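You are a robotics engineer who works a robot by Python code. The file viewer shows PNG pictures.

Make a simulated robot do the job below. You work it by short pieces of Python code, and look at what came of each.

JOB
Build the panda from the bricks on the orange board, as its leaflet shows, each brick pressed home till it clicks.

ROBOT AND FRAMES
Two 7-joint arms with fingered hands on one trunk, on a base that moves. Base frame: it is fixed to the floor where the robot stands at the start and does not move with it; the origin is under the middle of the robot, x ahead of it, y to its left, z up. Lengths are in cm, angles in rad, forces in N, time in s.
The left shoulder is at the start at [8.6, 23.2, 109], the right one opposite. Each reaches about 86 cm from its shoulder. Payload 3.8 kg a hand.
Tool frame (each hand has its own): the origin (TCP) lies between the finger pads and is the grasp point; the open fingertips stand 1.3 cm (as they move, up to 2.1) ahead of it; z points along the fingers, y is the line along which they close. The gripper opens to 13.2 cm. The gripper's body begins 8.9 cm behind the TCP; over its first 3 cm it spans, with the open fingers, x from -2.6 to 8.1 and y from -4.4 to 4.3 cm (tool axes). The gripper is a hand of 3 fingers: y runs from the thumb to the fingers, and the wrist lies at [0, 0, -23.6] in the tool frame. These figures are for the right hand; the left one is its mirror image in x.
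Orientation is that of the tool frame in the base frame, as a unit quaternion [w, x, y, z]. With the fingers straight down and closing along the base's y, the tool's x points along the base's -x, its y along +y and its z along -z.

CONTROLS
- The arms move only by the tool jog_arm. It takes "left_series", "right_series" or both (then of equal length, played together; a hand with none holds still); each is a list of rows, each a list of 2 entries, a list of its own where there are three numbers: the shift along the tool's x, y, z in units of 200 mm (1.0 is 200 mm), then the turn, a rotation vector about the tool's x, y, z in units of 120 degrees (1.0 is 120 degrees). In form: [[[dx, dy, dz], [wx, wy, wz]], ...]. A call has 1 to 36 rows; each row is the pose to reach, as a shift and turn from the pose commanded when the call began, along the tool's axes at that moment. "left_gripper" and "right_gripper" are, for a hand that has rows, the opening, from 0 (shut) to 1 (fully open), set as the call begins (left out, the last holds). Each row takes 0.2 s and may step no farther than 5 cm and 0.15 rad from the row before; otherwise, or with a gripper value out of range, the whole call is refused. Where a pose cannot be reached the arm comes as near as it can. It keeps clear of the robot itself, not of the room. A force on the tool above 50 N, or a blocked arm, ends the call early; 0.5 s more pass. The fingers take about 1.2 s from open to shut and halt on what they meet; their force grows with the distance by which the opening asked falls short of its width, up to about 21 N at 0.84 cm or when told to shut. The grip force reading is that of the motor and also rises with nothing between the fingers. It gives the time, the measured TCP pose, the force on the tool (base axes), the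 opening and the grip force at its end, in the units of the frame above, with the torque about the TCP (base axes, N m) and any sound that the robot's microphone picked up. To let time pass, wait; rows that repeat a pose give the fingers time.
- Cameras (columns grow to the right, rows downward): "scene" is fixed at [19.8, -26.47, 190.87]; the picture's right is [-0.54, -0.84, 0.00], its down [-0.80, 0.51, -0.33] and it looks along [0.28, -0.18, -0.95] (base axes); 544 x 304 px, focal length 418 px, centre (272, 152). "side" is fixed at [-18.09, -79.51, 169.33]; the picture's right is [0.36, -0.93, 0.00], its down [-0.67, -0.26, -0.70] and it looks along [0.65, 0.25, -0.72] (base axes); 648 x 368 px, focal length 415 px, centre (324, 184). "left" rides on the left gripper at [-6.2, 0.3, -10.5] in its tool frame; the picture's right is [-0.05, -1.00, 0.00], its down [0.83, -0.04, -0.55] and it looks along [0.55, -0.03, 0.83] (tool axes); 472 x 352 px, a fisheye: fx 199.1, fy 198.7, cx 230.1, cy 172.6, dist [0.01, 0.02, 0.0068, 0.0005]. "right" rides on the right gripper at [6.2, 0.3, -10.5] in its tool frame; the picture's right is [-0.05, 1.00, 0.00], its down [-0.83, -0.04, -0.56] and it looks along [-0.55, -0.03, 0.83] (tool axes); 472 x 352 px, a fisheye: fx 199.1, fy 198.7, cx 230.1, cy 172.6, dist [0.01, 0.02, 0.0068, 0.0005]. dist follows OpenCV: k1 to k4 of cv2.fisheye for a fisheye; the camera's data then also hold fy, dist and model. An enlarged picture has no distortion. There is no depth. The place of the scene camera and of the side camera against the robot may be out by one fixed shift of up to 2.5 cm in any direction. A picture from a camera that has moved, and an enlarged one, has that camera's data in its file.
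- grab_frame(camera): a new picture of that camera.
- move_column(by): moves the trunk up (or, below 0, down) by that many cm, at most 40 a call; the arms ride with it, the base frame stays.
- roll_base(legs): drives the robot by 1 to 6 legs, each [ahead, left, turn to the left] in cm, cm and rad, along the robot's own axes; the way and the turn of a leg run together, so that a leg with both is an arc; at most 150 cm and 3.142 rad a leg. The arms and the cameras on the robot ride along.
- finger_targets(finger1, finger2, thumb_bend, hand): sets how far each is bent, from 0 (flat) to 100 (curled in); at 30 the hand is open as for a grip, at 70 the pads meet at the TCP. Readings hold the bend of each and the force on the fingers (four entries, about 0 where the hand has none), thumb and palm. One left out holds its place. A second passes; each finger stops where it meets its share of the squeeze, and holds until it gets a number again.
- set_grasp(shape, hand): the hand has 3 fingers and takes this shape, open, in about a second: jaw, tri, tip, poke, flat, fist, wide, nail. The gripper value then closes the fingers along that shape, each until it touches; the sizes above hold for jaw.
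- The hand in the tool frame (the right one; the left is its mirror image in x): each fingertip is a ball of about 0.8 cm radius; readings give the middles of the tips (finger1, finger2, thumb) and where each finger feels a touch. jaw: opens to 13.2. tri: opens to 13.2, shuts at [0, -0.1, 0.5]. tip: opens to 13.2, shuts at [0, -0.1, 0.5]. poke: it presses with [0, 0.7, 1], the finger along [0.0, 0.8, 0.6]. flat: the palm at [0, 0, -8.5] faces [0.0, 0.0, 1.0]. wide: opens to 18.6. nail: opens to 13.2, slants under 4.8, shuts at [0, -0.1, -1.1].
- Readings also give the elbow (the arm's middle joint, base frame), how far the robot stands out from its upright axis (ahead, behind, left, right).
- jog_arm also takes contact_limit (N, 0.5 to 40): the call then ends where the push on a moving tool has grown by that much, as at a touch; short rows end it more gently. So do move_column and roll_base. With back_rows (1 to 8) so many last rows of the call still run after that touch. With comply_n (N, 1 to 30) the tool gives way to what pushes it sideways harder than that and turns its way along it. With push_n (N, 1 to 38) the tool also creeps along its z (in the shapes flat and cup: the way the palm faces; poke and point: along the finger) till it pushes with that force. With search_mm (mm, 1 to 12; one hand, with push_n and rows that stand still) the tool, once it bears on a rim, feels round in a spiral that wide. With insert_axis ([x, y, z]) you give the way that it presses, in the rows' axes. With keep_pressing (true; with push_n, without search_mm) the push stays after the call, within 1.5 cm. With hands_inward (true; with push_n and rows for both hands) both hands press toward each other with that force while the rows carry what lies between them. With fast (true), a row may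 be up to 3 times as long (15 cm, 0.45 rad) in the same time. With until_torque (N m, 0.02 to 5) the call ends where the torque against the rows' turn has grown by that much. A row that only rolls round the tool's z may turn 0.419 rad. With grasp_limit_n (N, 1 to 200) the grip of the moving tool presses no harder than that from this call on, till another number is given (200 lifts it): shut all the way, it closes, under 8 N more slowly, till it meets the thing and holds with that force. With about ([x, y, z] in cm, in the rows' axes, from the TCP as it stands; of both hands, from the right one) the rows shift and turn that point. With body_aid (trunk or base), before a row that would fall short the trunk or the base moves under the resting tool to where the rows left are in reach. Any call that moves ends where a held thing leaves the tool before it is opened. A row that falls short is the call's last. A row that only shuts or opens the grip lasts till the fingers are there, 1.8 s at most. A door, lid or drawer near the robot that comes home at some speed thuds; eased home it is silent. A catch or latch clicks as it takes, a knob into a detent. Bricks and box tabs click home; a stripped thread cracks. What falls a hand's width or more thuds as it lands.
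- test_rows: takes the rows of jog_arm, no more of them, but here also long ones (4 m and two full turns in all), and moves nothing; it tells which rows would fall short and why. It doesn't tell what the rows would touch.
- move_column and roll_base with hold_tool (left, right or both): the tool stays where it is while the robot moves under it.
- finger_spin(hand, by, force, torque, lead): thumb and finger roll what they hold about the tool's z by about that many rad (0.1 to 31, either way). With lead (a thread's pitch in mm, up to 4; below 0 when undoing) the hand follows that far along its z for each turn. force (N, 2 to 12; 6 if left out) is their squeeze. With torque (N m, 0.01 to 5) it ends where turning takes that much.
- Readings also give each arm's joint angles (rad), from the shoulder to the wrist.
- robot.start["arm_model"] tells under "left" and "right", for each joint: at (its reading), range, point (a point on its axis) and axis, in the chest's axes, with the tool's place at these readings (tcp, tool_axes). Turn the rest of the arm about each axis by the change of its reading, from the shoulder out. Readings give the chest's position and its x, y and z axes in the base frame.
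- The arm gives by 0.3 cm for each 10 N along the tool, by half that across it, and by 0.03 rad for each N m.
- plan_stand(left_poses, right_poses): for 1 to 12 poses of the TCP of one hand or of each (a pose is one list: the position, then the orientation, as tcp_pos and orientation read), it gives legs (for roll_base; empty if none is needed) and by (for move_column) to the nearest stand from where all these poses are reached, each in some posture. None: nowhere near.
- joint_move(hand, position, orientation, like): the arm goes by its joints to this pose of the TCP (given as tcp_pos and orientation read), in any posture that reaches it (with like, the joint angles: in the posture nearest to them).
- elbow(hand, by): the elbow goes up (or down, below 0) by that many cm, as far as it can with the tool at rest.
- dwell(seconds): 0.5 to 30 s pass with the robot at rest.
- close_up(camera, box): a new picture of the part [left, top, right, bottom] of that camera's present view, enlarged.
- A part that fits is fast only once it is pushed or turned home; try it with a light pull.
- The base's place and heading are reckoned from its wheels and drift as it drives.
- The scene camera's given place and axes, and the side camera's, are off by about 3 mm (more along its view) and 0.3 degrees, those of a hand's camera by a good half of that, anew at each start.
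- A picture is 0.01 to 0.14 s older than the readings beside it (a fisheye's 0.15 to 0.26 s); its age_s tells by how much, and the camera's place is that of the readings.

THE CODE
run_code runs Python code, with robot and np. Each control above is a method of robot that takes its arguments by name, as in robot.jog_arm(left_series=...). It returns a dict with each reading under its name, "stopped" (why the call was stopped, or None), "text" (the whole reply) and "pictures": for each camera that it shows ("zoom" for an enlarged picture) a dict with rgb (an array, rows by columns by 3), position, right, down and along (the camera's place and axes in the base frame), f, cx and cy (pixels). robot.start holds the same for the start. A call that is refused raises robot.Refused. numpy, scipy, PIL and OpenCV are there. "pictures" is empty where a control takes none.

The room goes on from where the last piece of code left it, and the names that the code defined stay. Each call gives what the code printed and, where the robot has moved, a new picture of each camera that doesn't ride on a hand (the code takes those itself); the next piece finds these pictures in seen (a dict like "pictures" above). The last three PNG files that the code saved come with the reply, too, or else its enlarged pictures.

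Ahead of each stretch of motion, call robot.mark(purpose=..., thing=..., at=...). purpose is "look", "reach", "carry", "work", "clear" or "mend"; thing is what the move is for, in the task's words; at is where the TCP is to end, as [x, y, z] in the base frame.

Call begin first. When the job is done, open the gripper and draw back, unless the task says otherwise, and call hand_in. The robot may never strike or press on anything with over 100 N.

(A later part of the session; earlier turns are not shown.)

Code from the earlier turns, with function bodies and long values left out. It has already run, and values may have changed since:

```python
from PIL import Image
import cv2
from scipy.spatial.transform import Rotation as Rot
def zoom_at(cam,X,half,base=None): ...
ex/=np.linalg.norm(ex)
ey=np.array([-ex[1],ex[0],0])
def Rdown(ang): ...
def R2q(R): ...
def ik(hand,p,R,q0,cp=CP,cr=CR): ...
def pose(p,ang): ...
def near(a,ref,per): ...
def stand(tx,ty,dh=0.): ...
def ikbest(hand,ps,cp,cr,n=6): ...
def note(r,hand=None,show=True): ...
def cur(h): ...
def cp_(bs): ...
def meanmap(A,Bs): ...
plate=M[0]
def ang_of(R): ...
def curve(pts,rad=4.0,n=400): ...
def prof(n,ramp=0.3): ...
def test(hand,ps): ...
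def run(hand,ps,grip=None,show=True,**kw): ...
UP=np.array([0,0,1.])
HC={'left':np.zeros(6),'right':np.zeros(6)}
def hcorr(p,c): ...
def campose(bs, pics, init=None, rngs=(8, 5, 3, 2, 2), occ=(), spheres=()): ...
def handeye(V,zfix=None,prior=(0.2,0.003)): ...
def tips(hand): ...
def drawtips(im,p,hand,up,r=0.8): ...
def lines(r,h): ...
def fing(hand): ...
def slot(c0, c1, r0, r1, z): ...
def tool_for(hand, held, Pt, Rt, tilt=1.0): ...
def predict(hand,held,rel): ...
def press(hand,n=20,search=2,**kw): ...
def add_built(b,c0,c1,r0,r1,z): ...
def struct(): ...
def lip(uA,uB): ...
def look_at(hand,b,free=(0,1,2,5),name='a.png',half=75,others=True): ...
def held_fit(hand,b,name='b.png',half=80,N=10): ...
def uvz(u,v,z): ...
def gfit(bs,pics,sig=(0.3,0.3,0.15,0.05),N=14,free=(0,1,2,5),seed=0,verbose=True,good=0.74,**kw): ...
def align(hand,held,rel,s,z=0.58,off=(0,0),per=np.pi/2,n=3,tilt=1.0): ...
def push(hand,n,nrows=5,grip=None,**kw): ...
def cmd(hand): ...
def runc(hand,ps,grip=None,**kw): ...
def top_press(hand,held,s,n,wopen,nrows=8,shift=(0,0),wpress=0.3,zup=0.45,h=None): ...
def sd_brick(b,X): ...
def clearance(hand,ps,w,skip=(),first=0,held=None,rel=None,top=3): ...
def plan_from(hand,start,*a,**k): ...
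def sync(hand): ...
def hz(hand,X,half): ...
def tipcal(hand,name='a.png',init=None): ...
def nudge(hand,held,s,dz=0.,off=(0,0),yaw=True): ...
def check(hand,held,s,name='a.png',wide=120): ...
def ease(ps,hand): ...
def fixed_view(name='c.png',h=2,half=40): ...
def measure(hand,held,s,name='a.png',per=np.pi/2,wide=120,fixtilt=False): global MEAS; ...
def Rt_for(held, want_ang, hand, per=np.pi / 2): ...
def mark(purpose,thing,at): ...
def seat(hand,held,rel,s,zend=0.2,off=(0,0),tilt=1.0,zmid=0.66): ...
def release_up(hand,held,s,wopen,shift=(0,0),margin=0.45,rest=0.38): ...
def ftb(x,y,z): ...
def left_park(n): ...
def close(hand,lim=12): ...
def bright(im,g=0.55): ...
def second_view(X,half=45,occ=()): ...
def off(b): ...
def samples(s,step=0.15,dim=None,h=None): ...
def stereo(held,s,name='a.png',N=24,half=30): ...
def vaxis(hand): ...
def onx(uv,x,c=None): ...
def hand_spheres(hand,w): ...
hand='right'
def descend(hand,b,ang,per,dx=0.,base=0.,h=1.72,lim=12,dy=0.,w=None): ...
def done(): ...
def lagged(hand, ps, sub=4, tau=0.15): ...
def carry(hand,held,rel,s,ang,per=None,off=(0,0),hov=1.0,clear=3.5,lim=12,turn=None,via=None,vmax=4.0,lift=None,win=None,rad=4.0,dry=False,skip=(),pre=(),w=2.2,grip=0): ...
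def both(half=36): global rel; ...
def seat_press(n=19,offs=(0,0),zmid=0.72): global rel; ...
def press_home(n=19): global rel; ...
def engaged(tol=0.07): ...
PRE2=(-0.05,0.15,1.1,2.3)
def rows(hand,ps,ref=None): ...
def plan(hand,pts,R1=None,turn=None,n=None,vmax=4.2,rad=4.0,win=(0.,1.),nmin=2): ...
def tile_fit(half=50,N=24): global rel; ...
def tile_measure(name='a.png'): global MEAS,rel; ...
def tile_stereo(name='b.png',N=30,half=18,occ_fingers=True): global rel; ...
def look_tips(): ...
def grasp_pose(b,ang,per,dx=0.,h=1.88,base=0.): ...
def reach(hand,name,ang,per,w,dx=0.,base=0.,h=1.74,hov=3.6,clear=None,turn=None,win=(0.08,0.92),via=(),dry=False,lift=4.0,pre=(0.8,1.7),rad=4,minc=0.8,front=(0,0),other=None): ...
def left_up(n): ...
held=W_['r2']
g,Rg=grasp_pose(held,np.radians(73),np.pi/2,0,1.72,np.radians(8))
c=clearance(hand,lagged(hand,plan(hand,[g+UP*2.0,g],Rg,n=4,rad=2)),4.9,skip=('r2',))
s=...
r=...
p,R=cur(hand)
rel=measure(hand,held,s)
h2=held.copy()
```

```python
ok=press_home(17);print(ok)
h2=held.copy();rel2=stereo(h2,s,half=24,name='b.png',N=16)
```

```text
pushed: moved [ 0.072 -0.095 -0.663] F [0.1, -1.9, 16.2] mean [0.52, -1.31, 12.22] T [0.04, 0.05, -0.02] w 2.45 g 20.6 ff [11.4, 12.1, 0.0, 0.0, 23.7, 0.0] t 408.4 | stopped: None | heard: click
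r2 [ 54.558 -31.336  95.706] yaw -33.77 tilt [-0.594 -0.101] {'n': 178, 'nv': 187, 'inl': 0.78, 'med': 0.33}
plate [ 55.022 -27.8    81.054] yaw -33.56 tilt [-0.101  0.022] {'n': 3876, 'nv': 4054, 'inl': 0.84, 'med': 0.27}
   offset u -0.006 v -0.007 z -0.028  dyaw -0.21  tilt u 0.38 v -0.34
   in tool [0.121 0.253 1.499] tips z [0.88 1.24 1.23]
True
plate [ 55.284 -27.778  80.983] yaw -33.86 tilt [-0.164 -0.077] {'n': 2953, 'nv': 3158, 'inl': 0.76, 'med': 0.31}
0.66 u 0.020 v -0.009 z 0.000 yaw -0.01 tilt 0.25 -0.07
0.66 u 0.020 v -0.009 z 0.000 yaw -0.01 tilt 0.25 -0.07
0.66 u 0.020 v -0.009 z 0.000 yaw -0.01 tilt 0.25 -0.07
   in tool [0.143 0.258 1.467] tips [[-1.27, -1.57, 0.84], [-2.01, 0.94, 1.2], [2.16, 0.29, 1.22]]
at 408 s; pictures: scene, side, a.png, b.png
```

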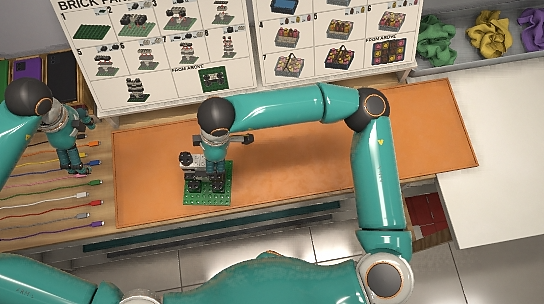

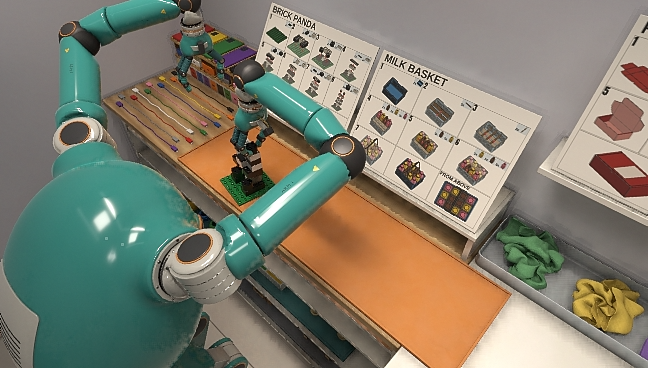

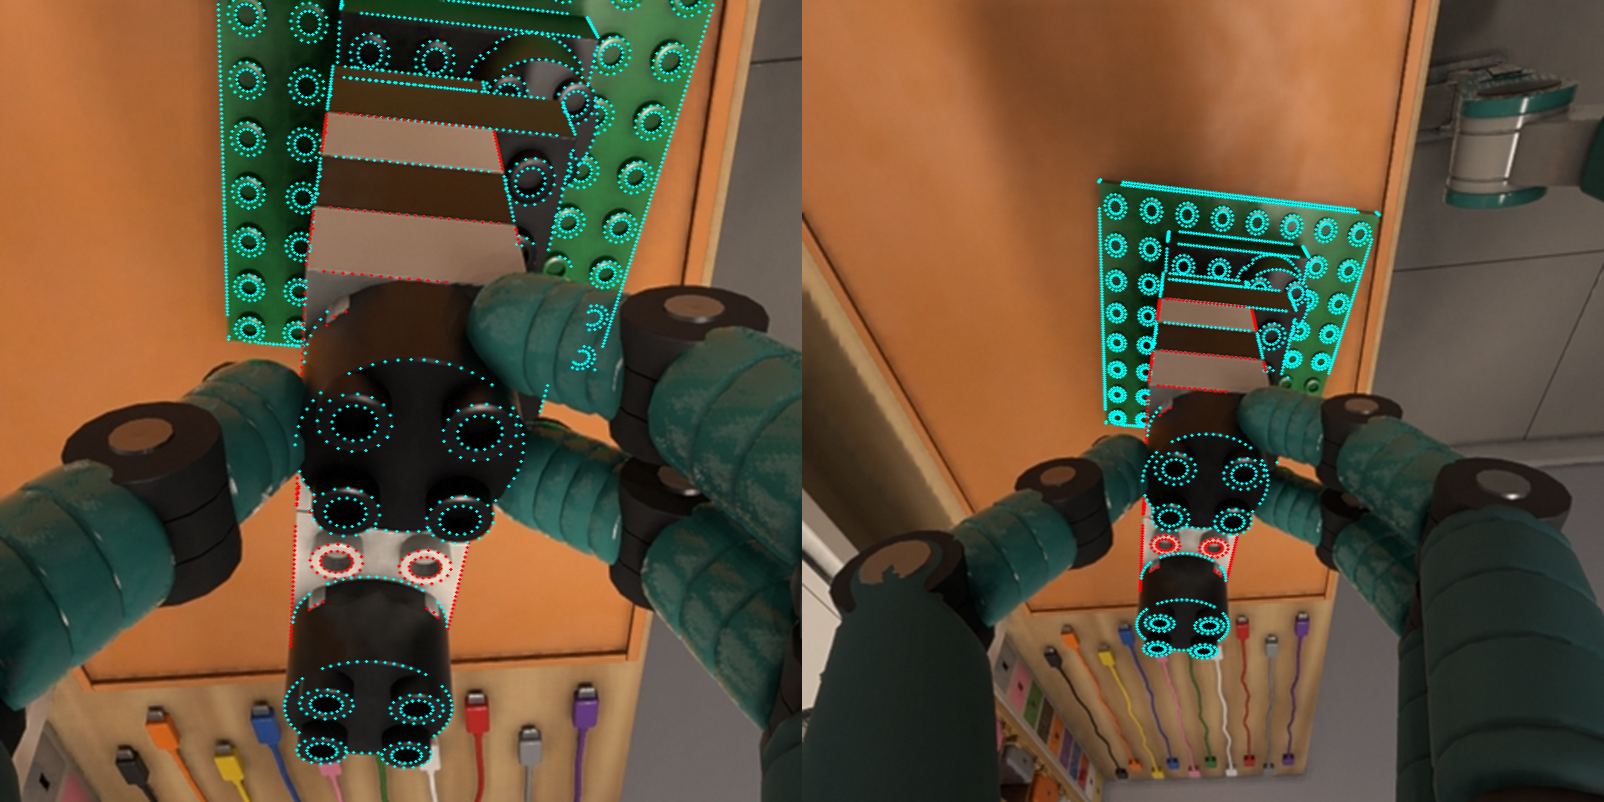

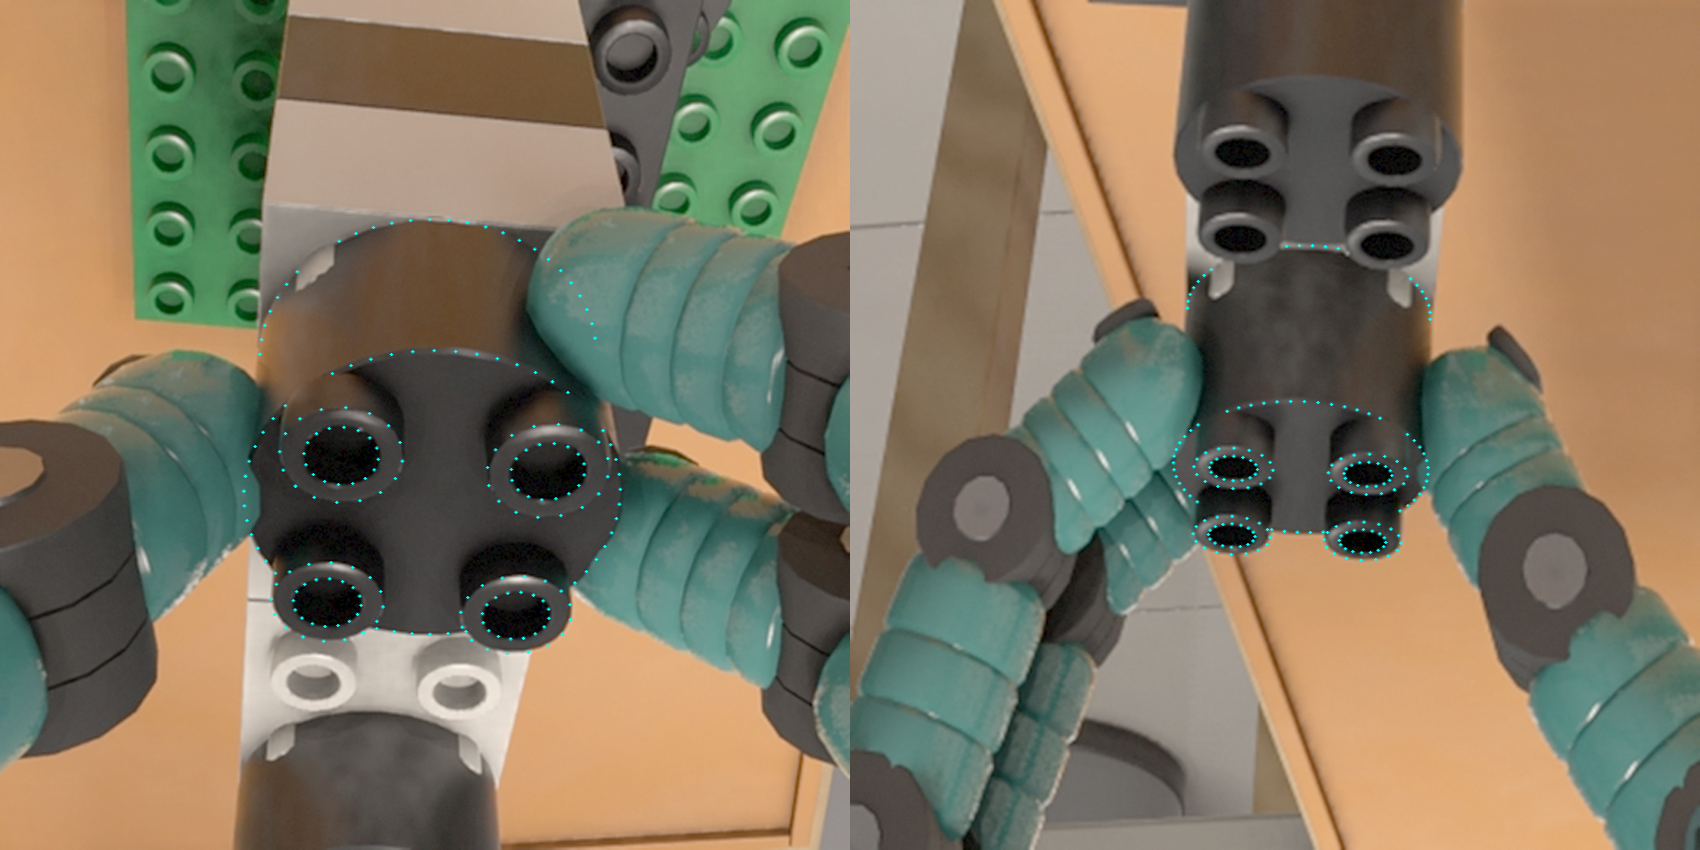

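```python
done();LEAN=0.
p,R=cur(hand)
end=plate.p+uvz(19,-6,19.5)
ps=[(p+UP*z_,R) for z_ in PRE2]
ps=ps+ease(plan_from(hand,ps[-1],[p+UP*5.5,p+UP*5.5+uvz(9,-1.5,0),end],Rdown(np.radians(128)),rad=3.5,win=(0.2,0.95)),hand)
print(len(ps),test(hand,ps).split('\n')[0],clearance(hand,lagged(hand,ps),9.0,first=18))
mark('clear','panda',end)
r=runc(hand,ps,grip=9.0/13.2)
print(r['right_tcp_pos'],r['right_width'],r['right_contact_force'],r.get('stopped'),r.get('heard'))
fixed_view('c.png',h=8,half=45)
zr=hz(hand,plate.p+UP*8,85);zl=hcorr(zoom_at('left',plate.p+UP*8,75,hcorr(sync('left'),HC['left'])),HC['left'])
Image.fromarray(np.hstack([cv2.resize(bright(q['rgb']),(900,900),interpolation=cv2.INTER_CUBIC) for q in(zl,zr)])).save('a.png')
```

```text
13 every row is in reach [('built:r2', (2.88, 18, 18)), ('built:w23c', (3.72, 18, 18)), ('built:w23a', (5.0, 18, 9))]
[39.59, -40.42, 100.34] 8.94 [0.2, 0.0, 0.6] None None
at 411 s; pictures: scene, side, c.png, a.png
```

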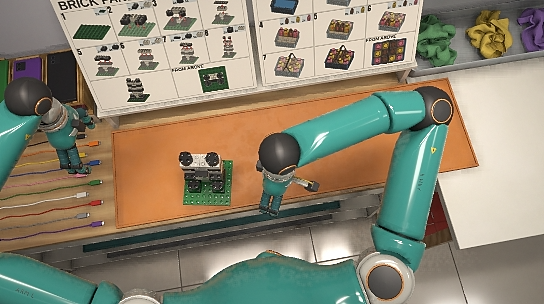

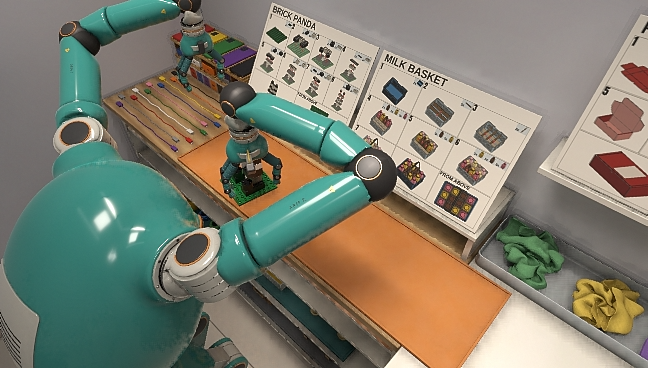

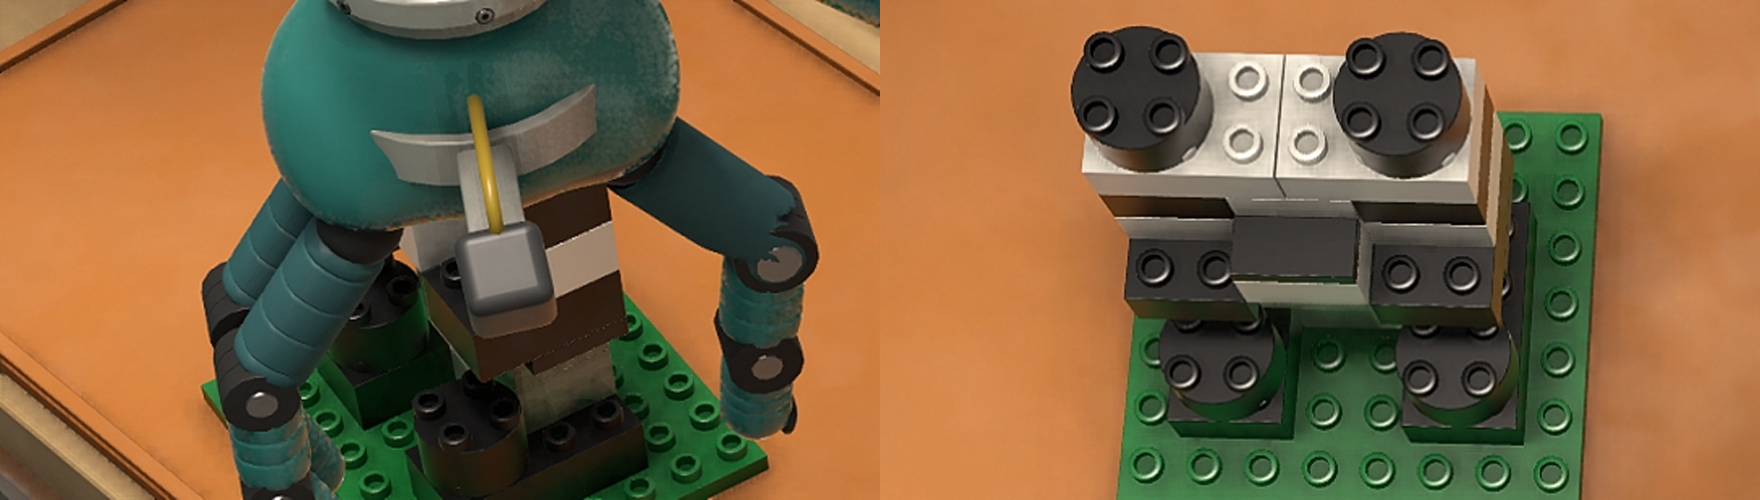

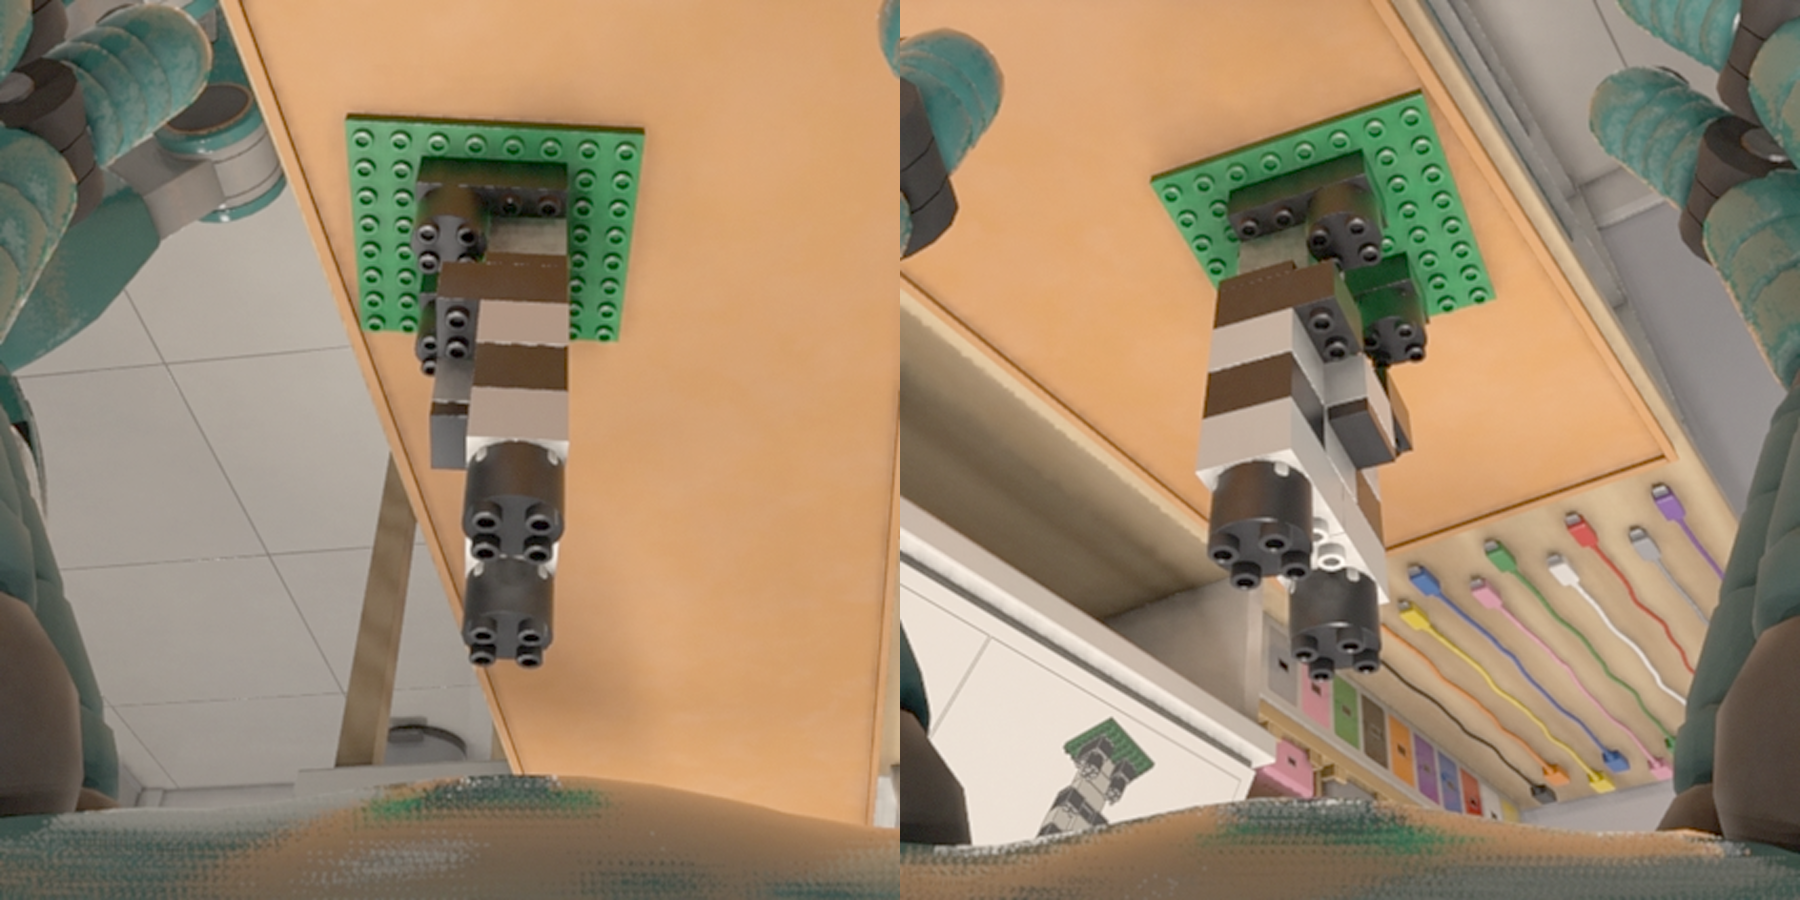

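Request:
hand_in()

```text
Handed in.
```

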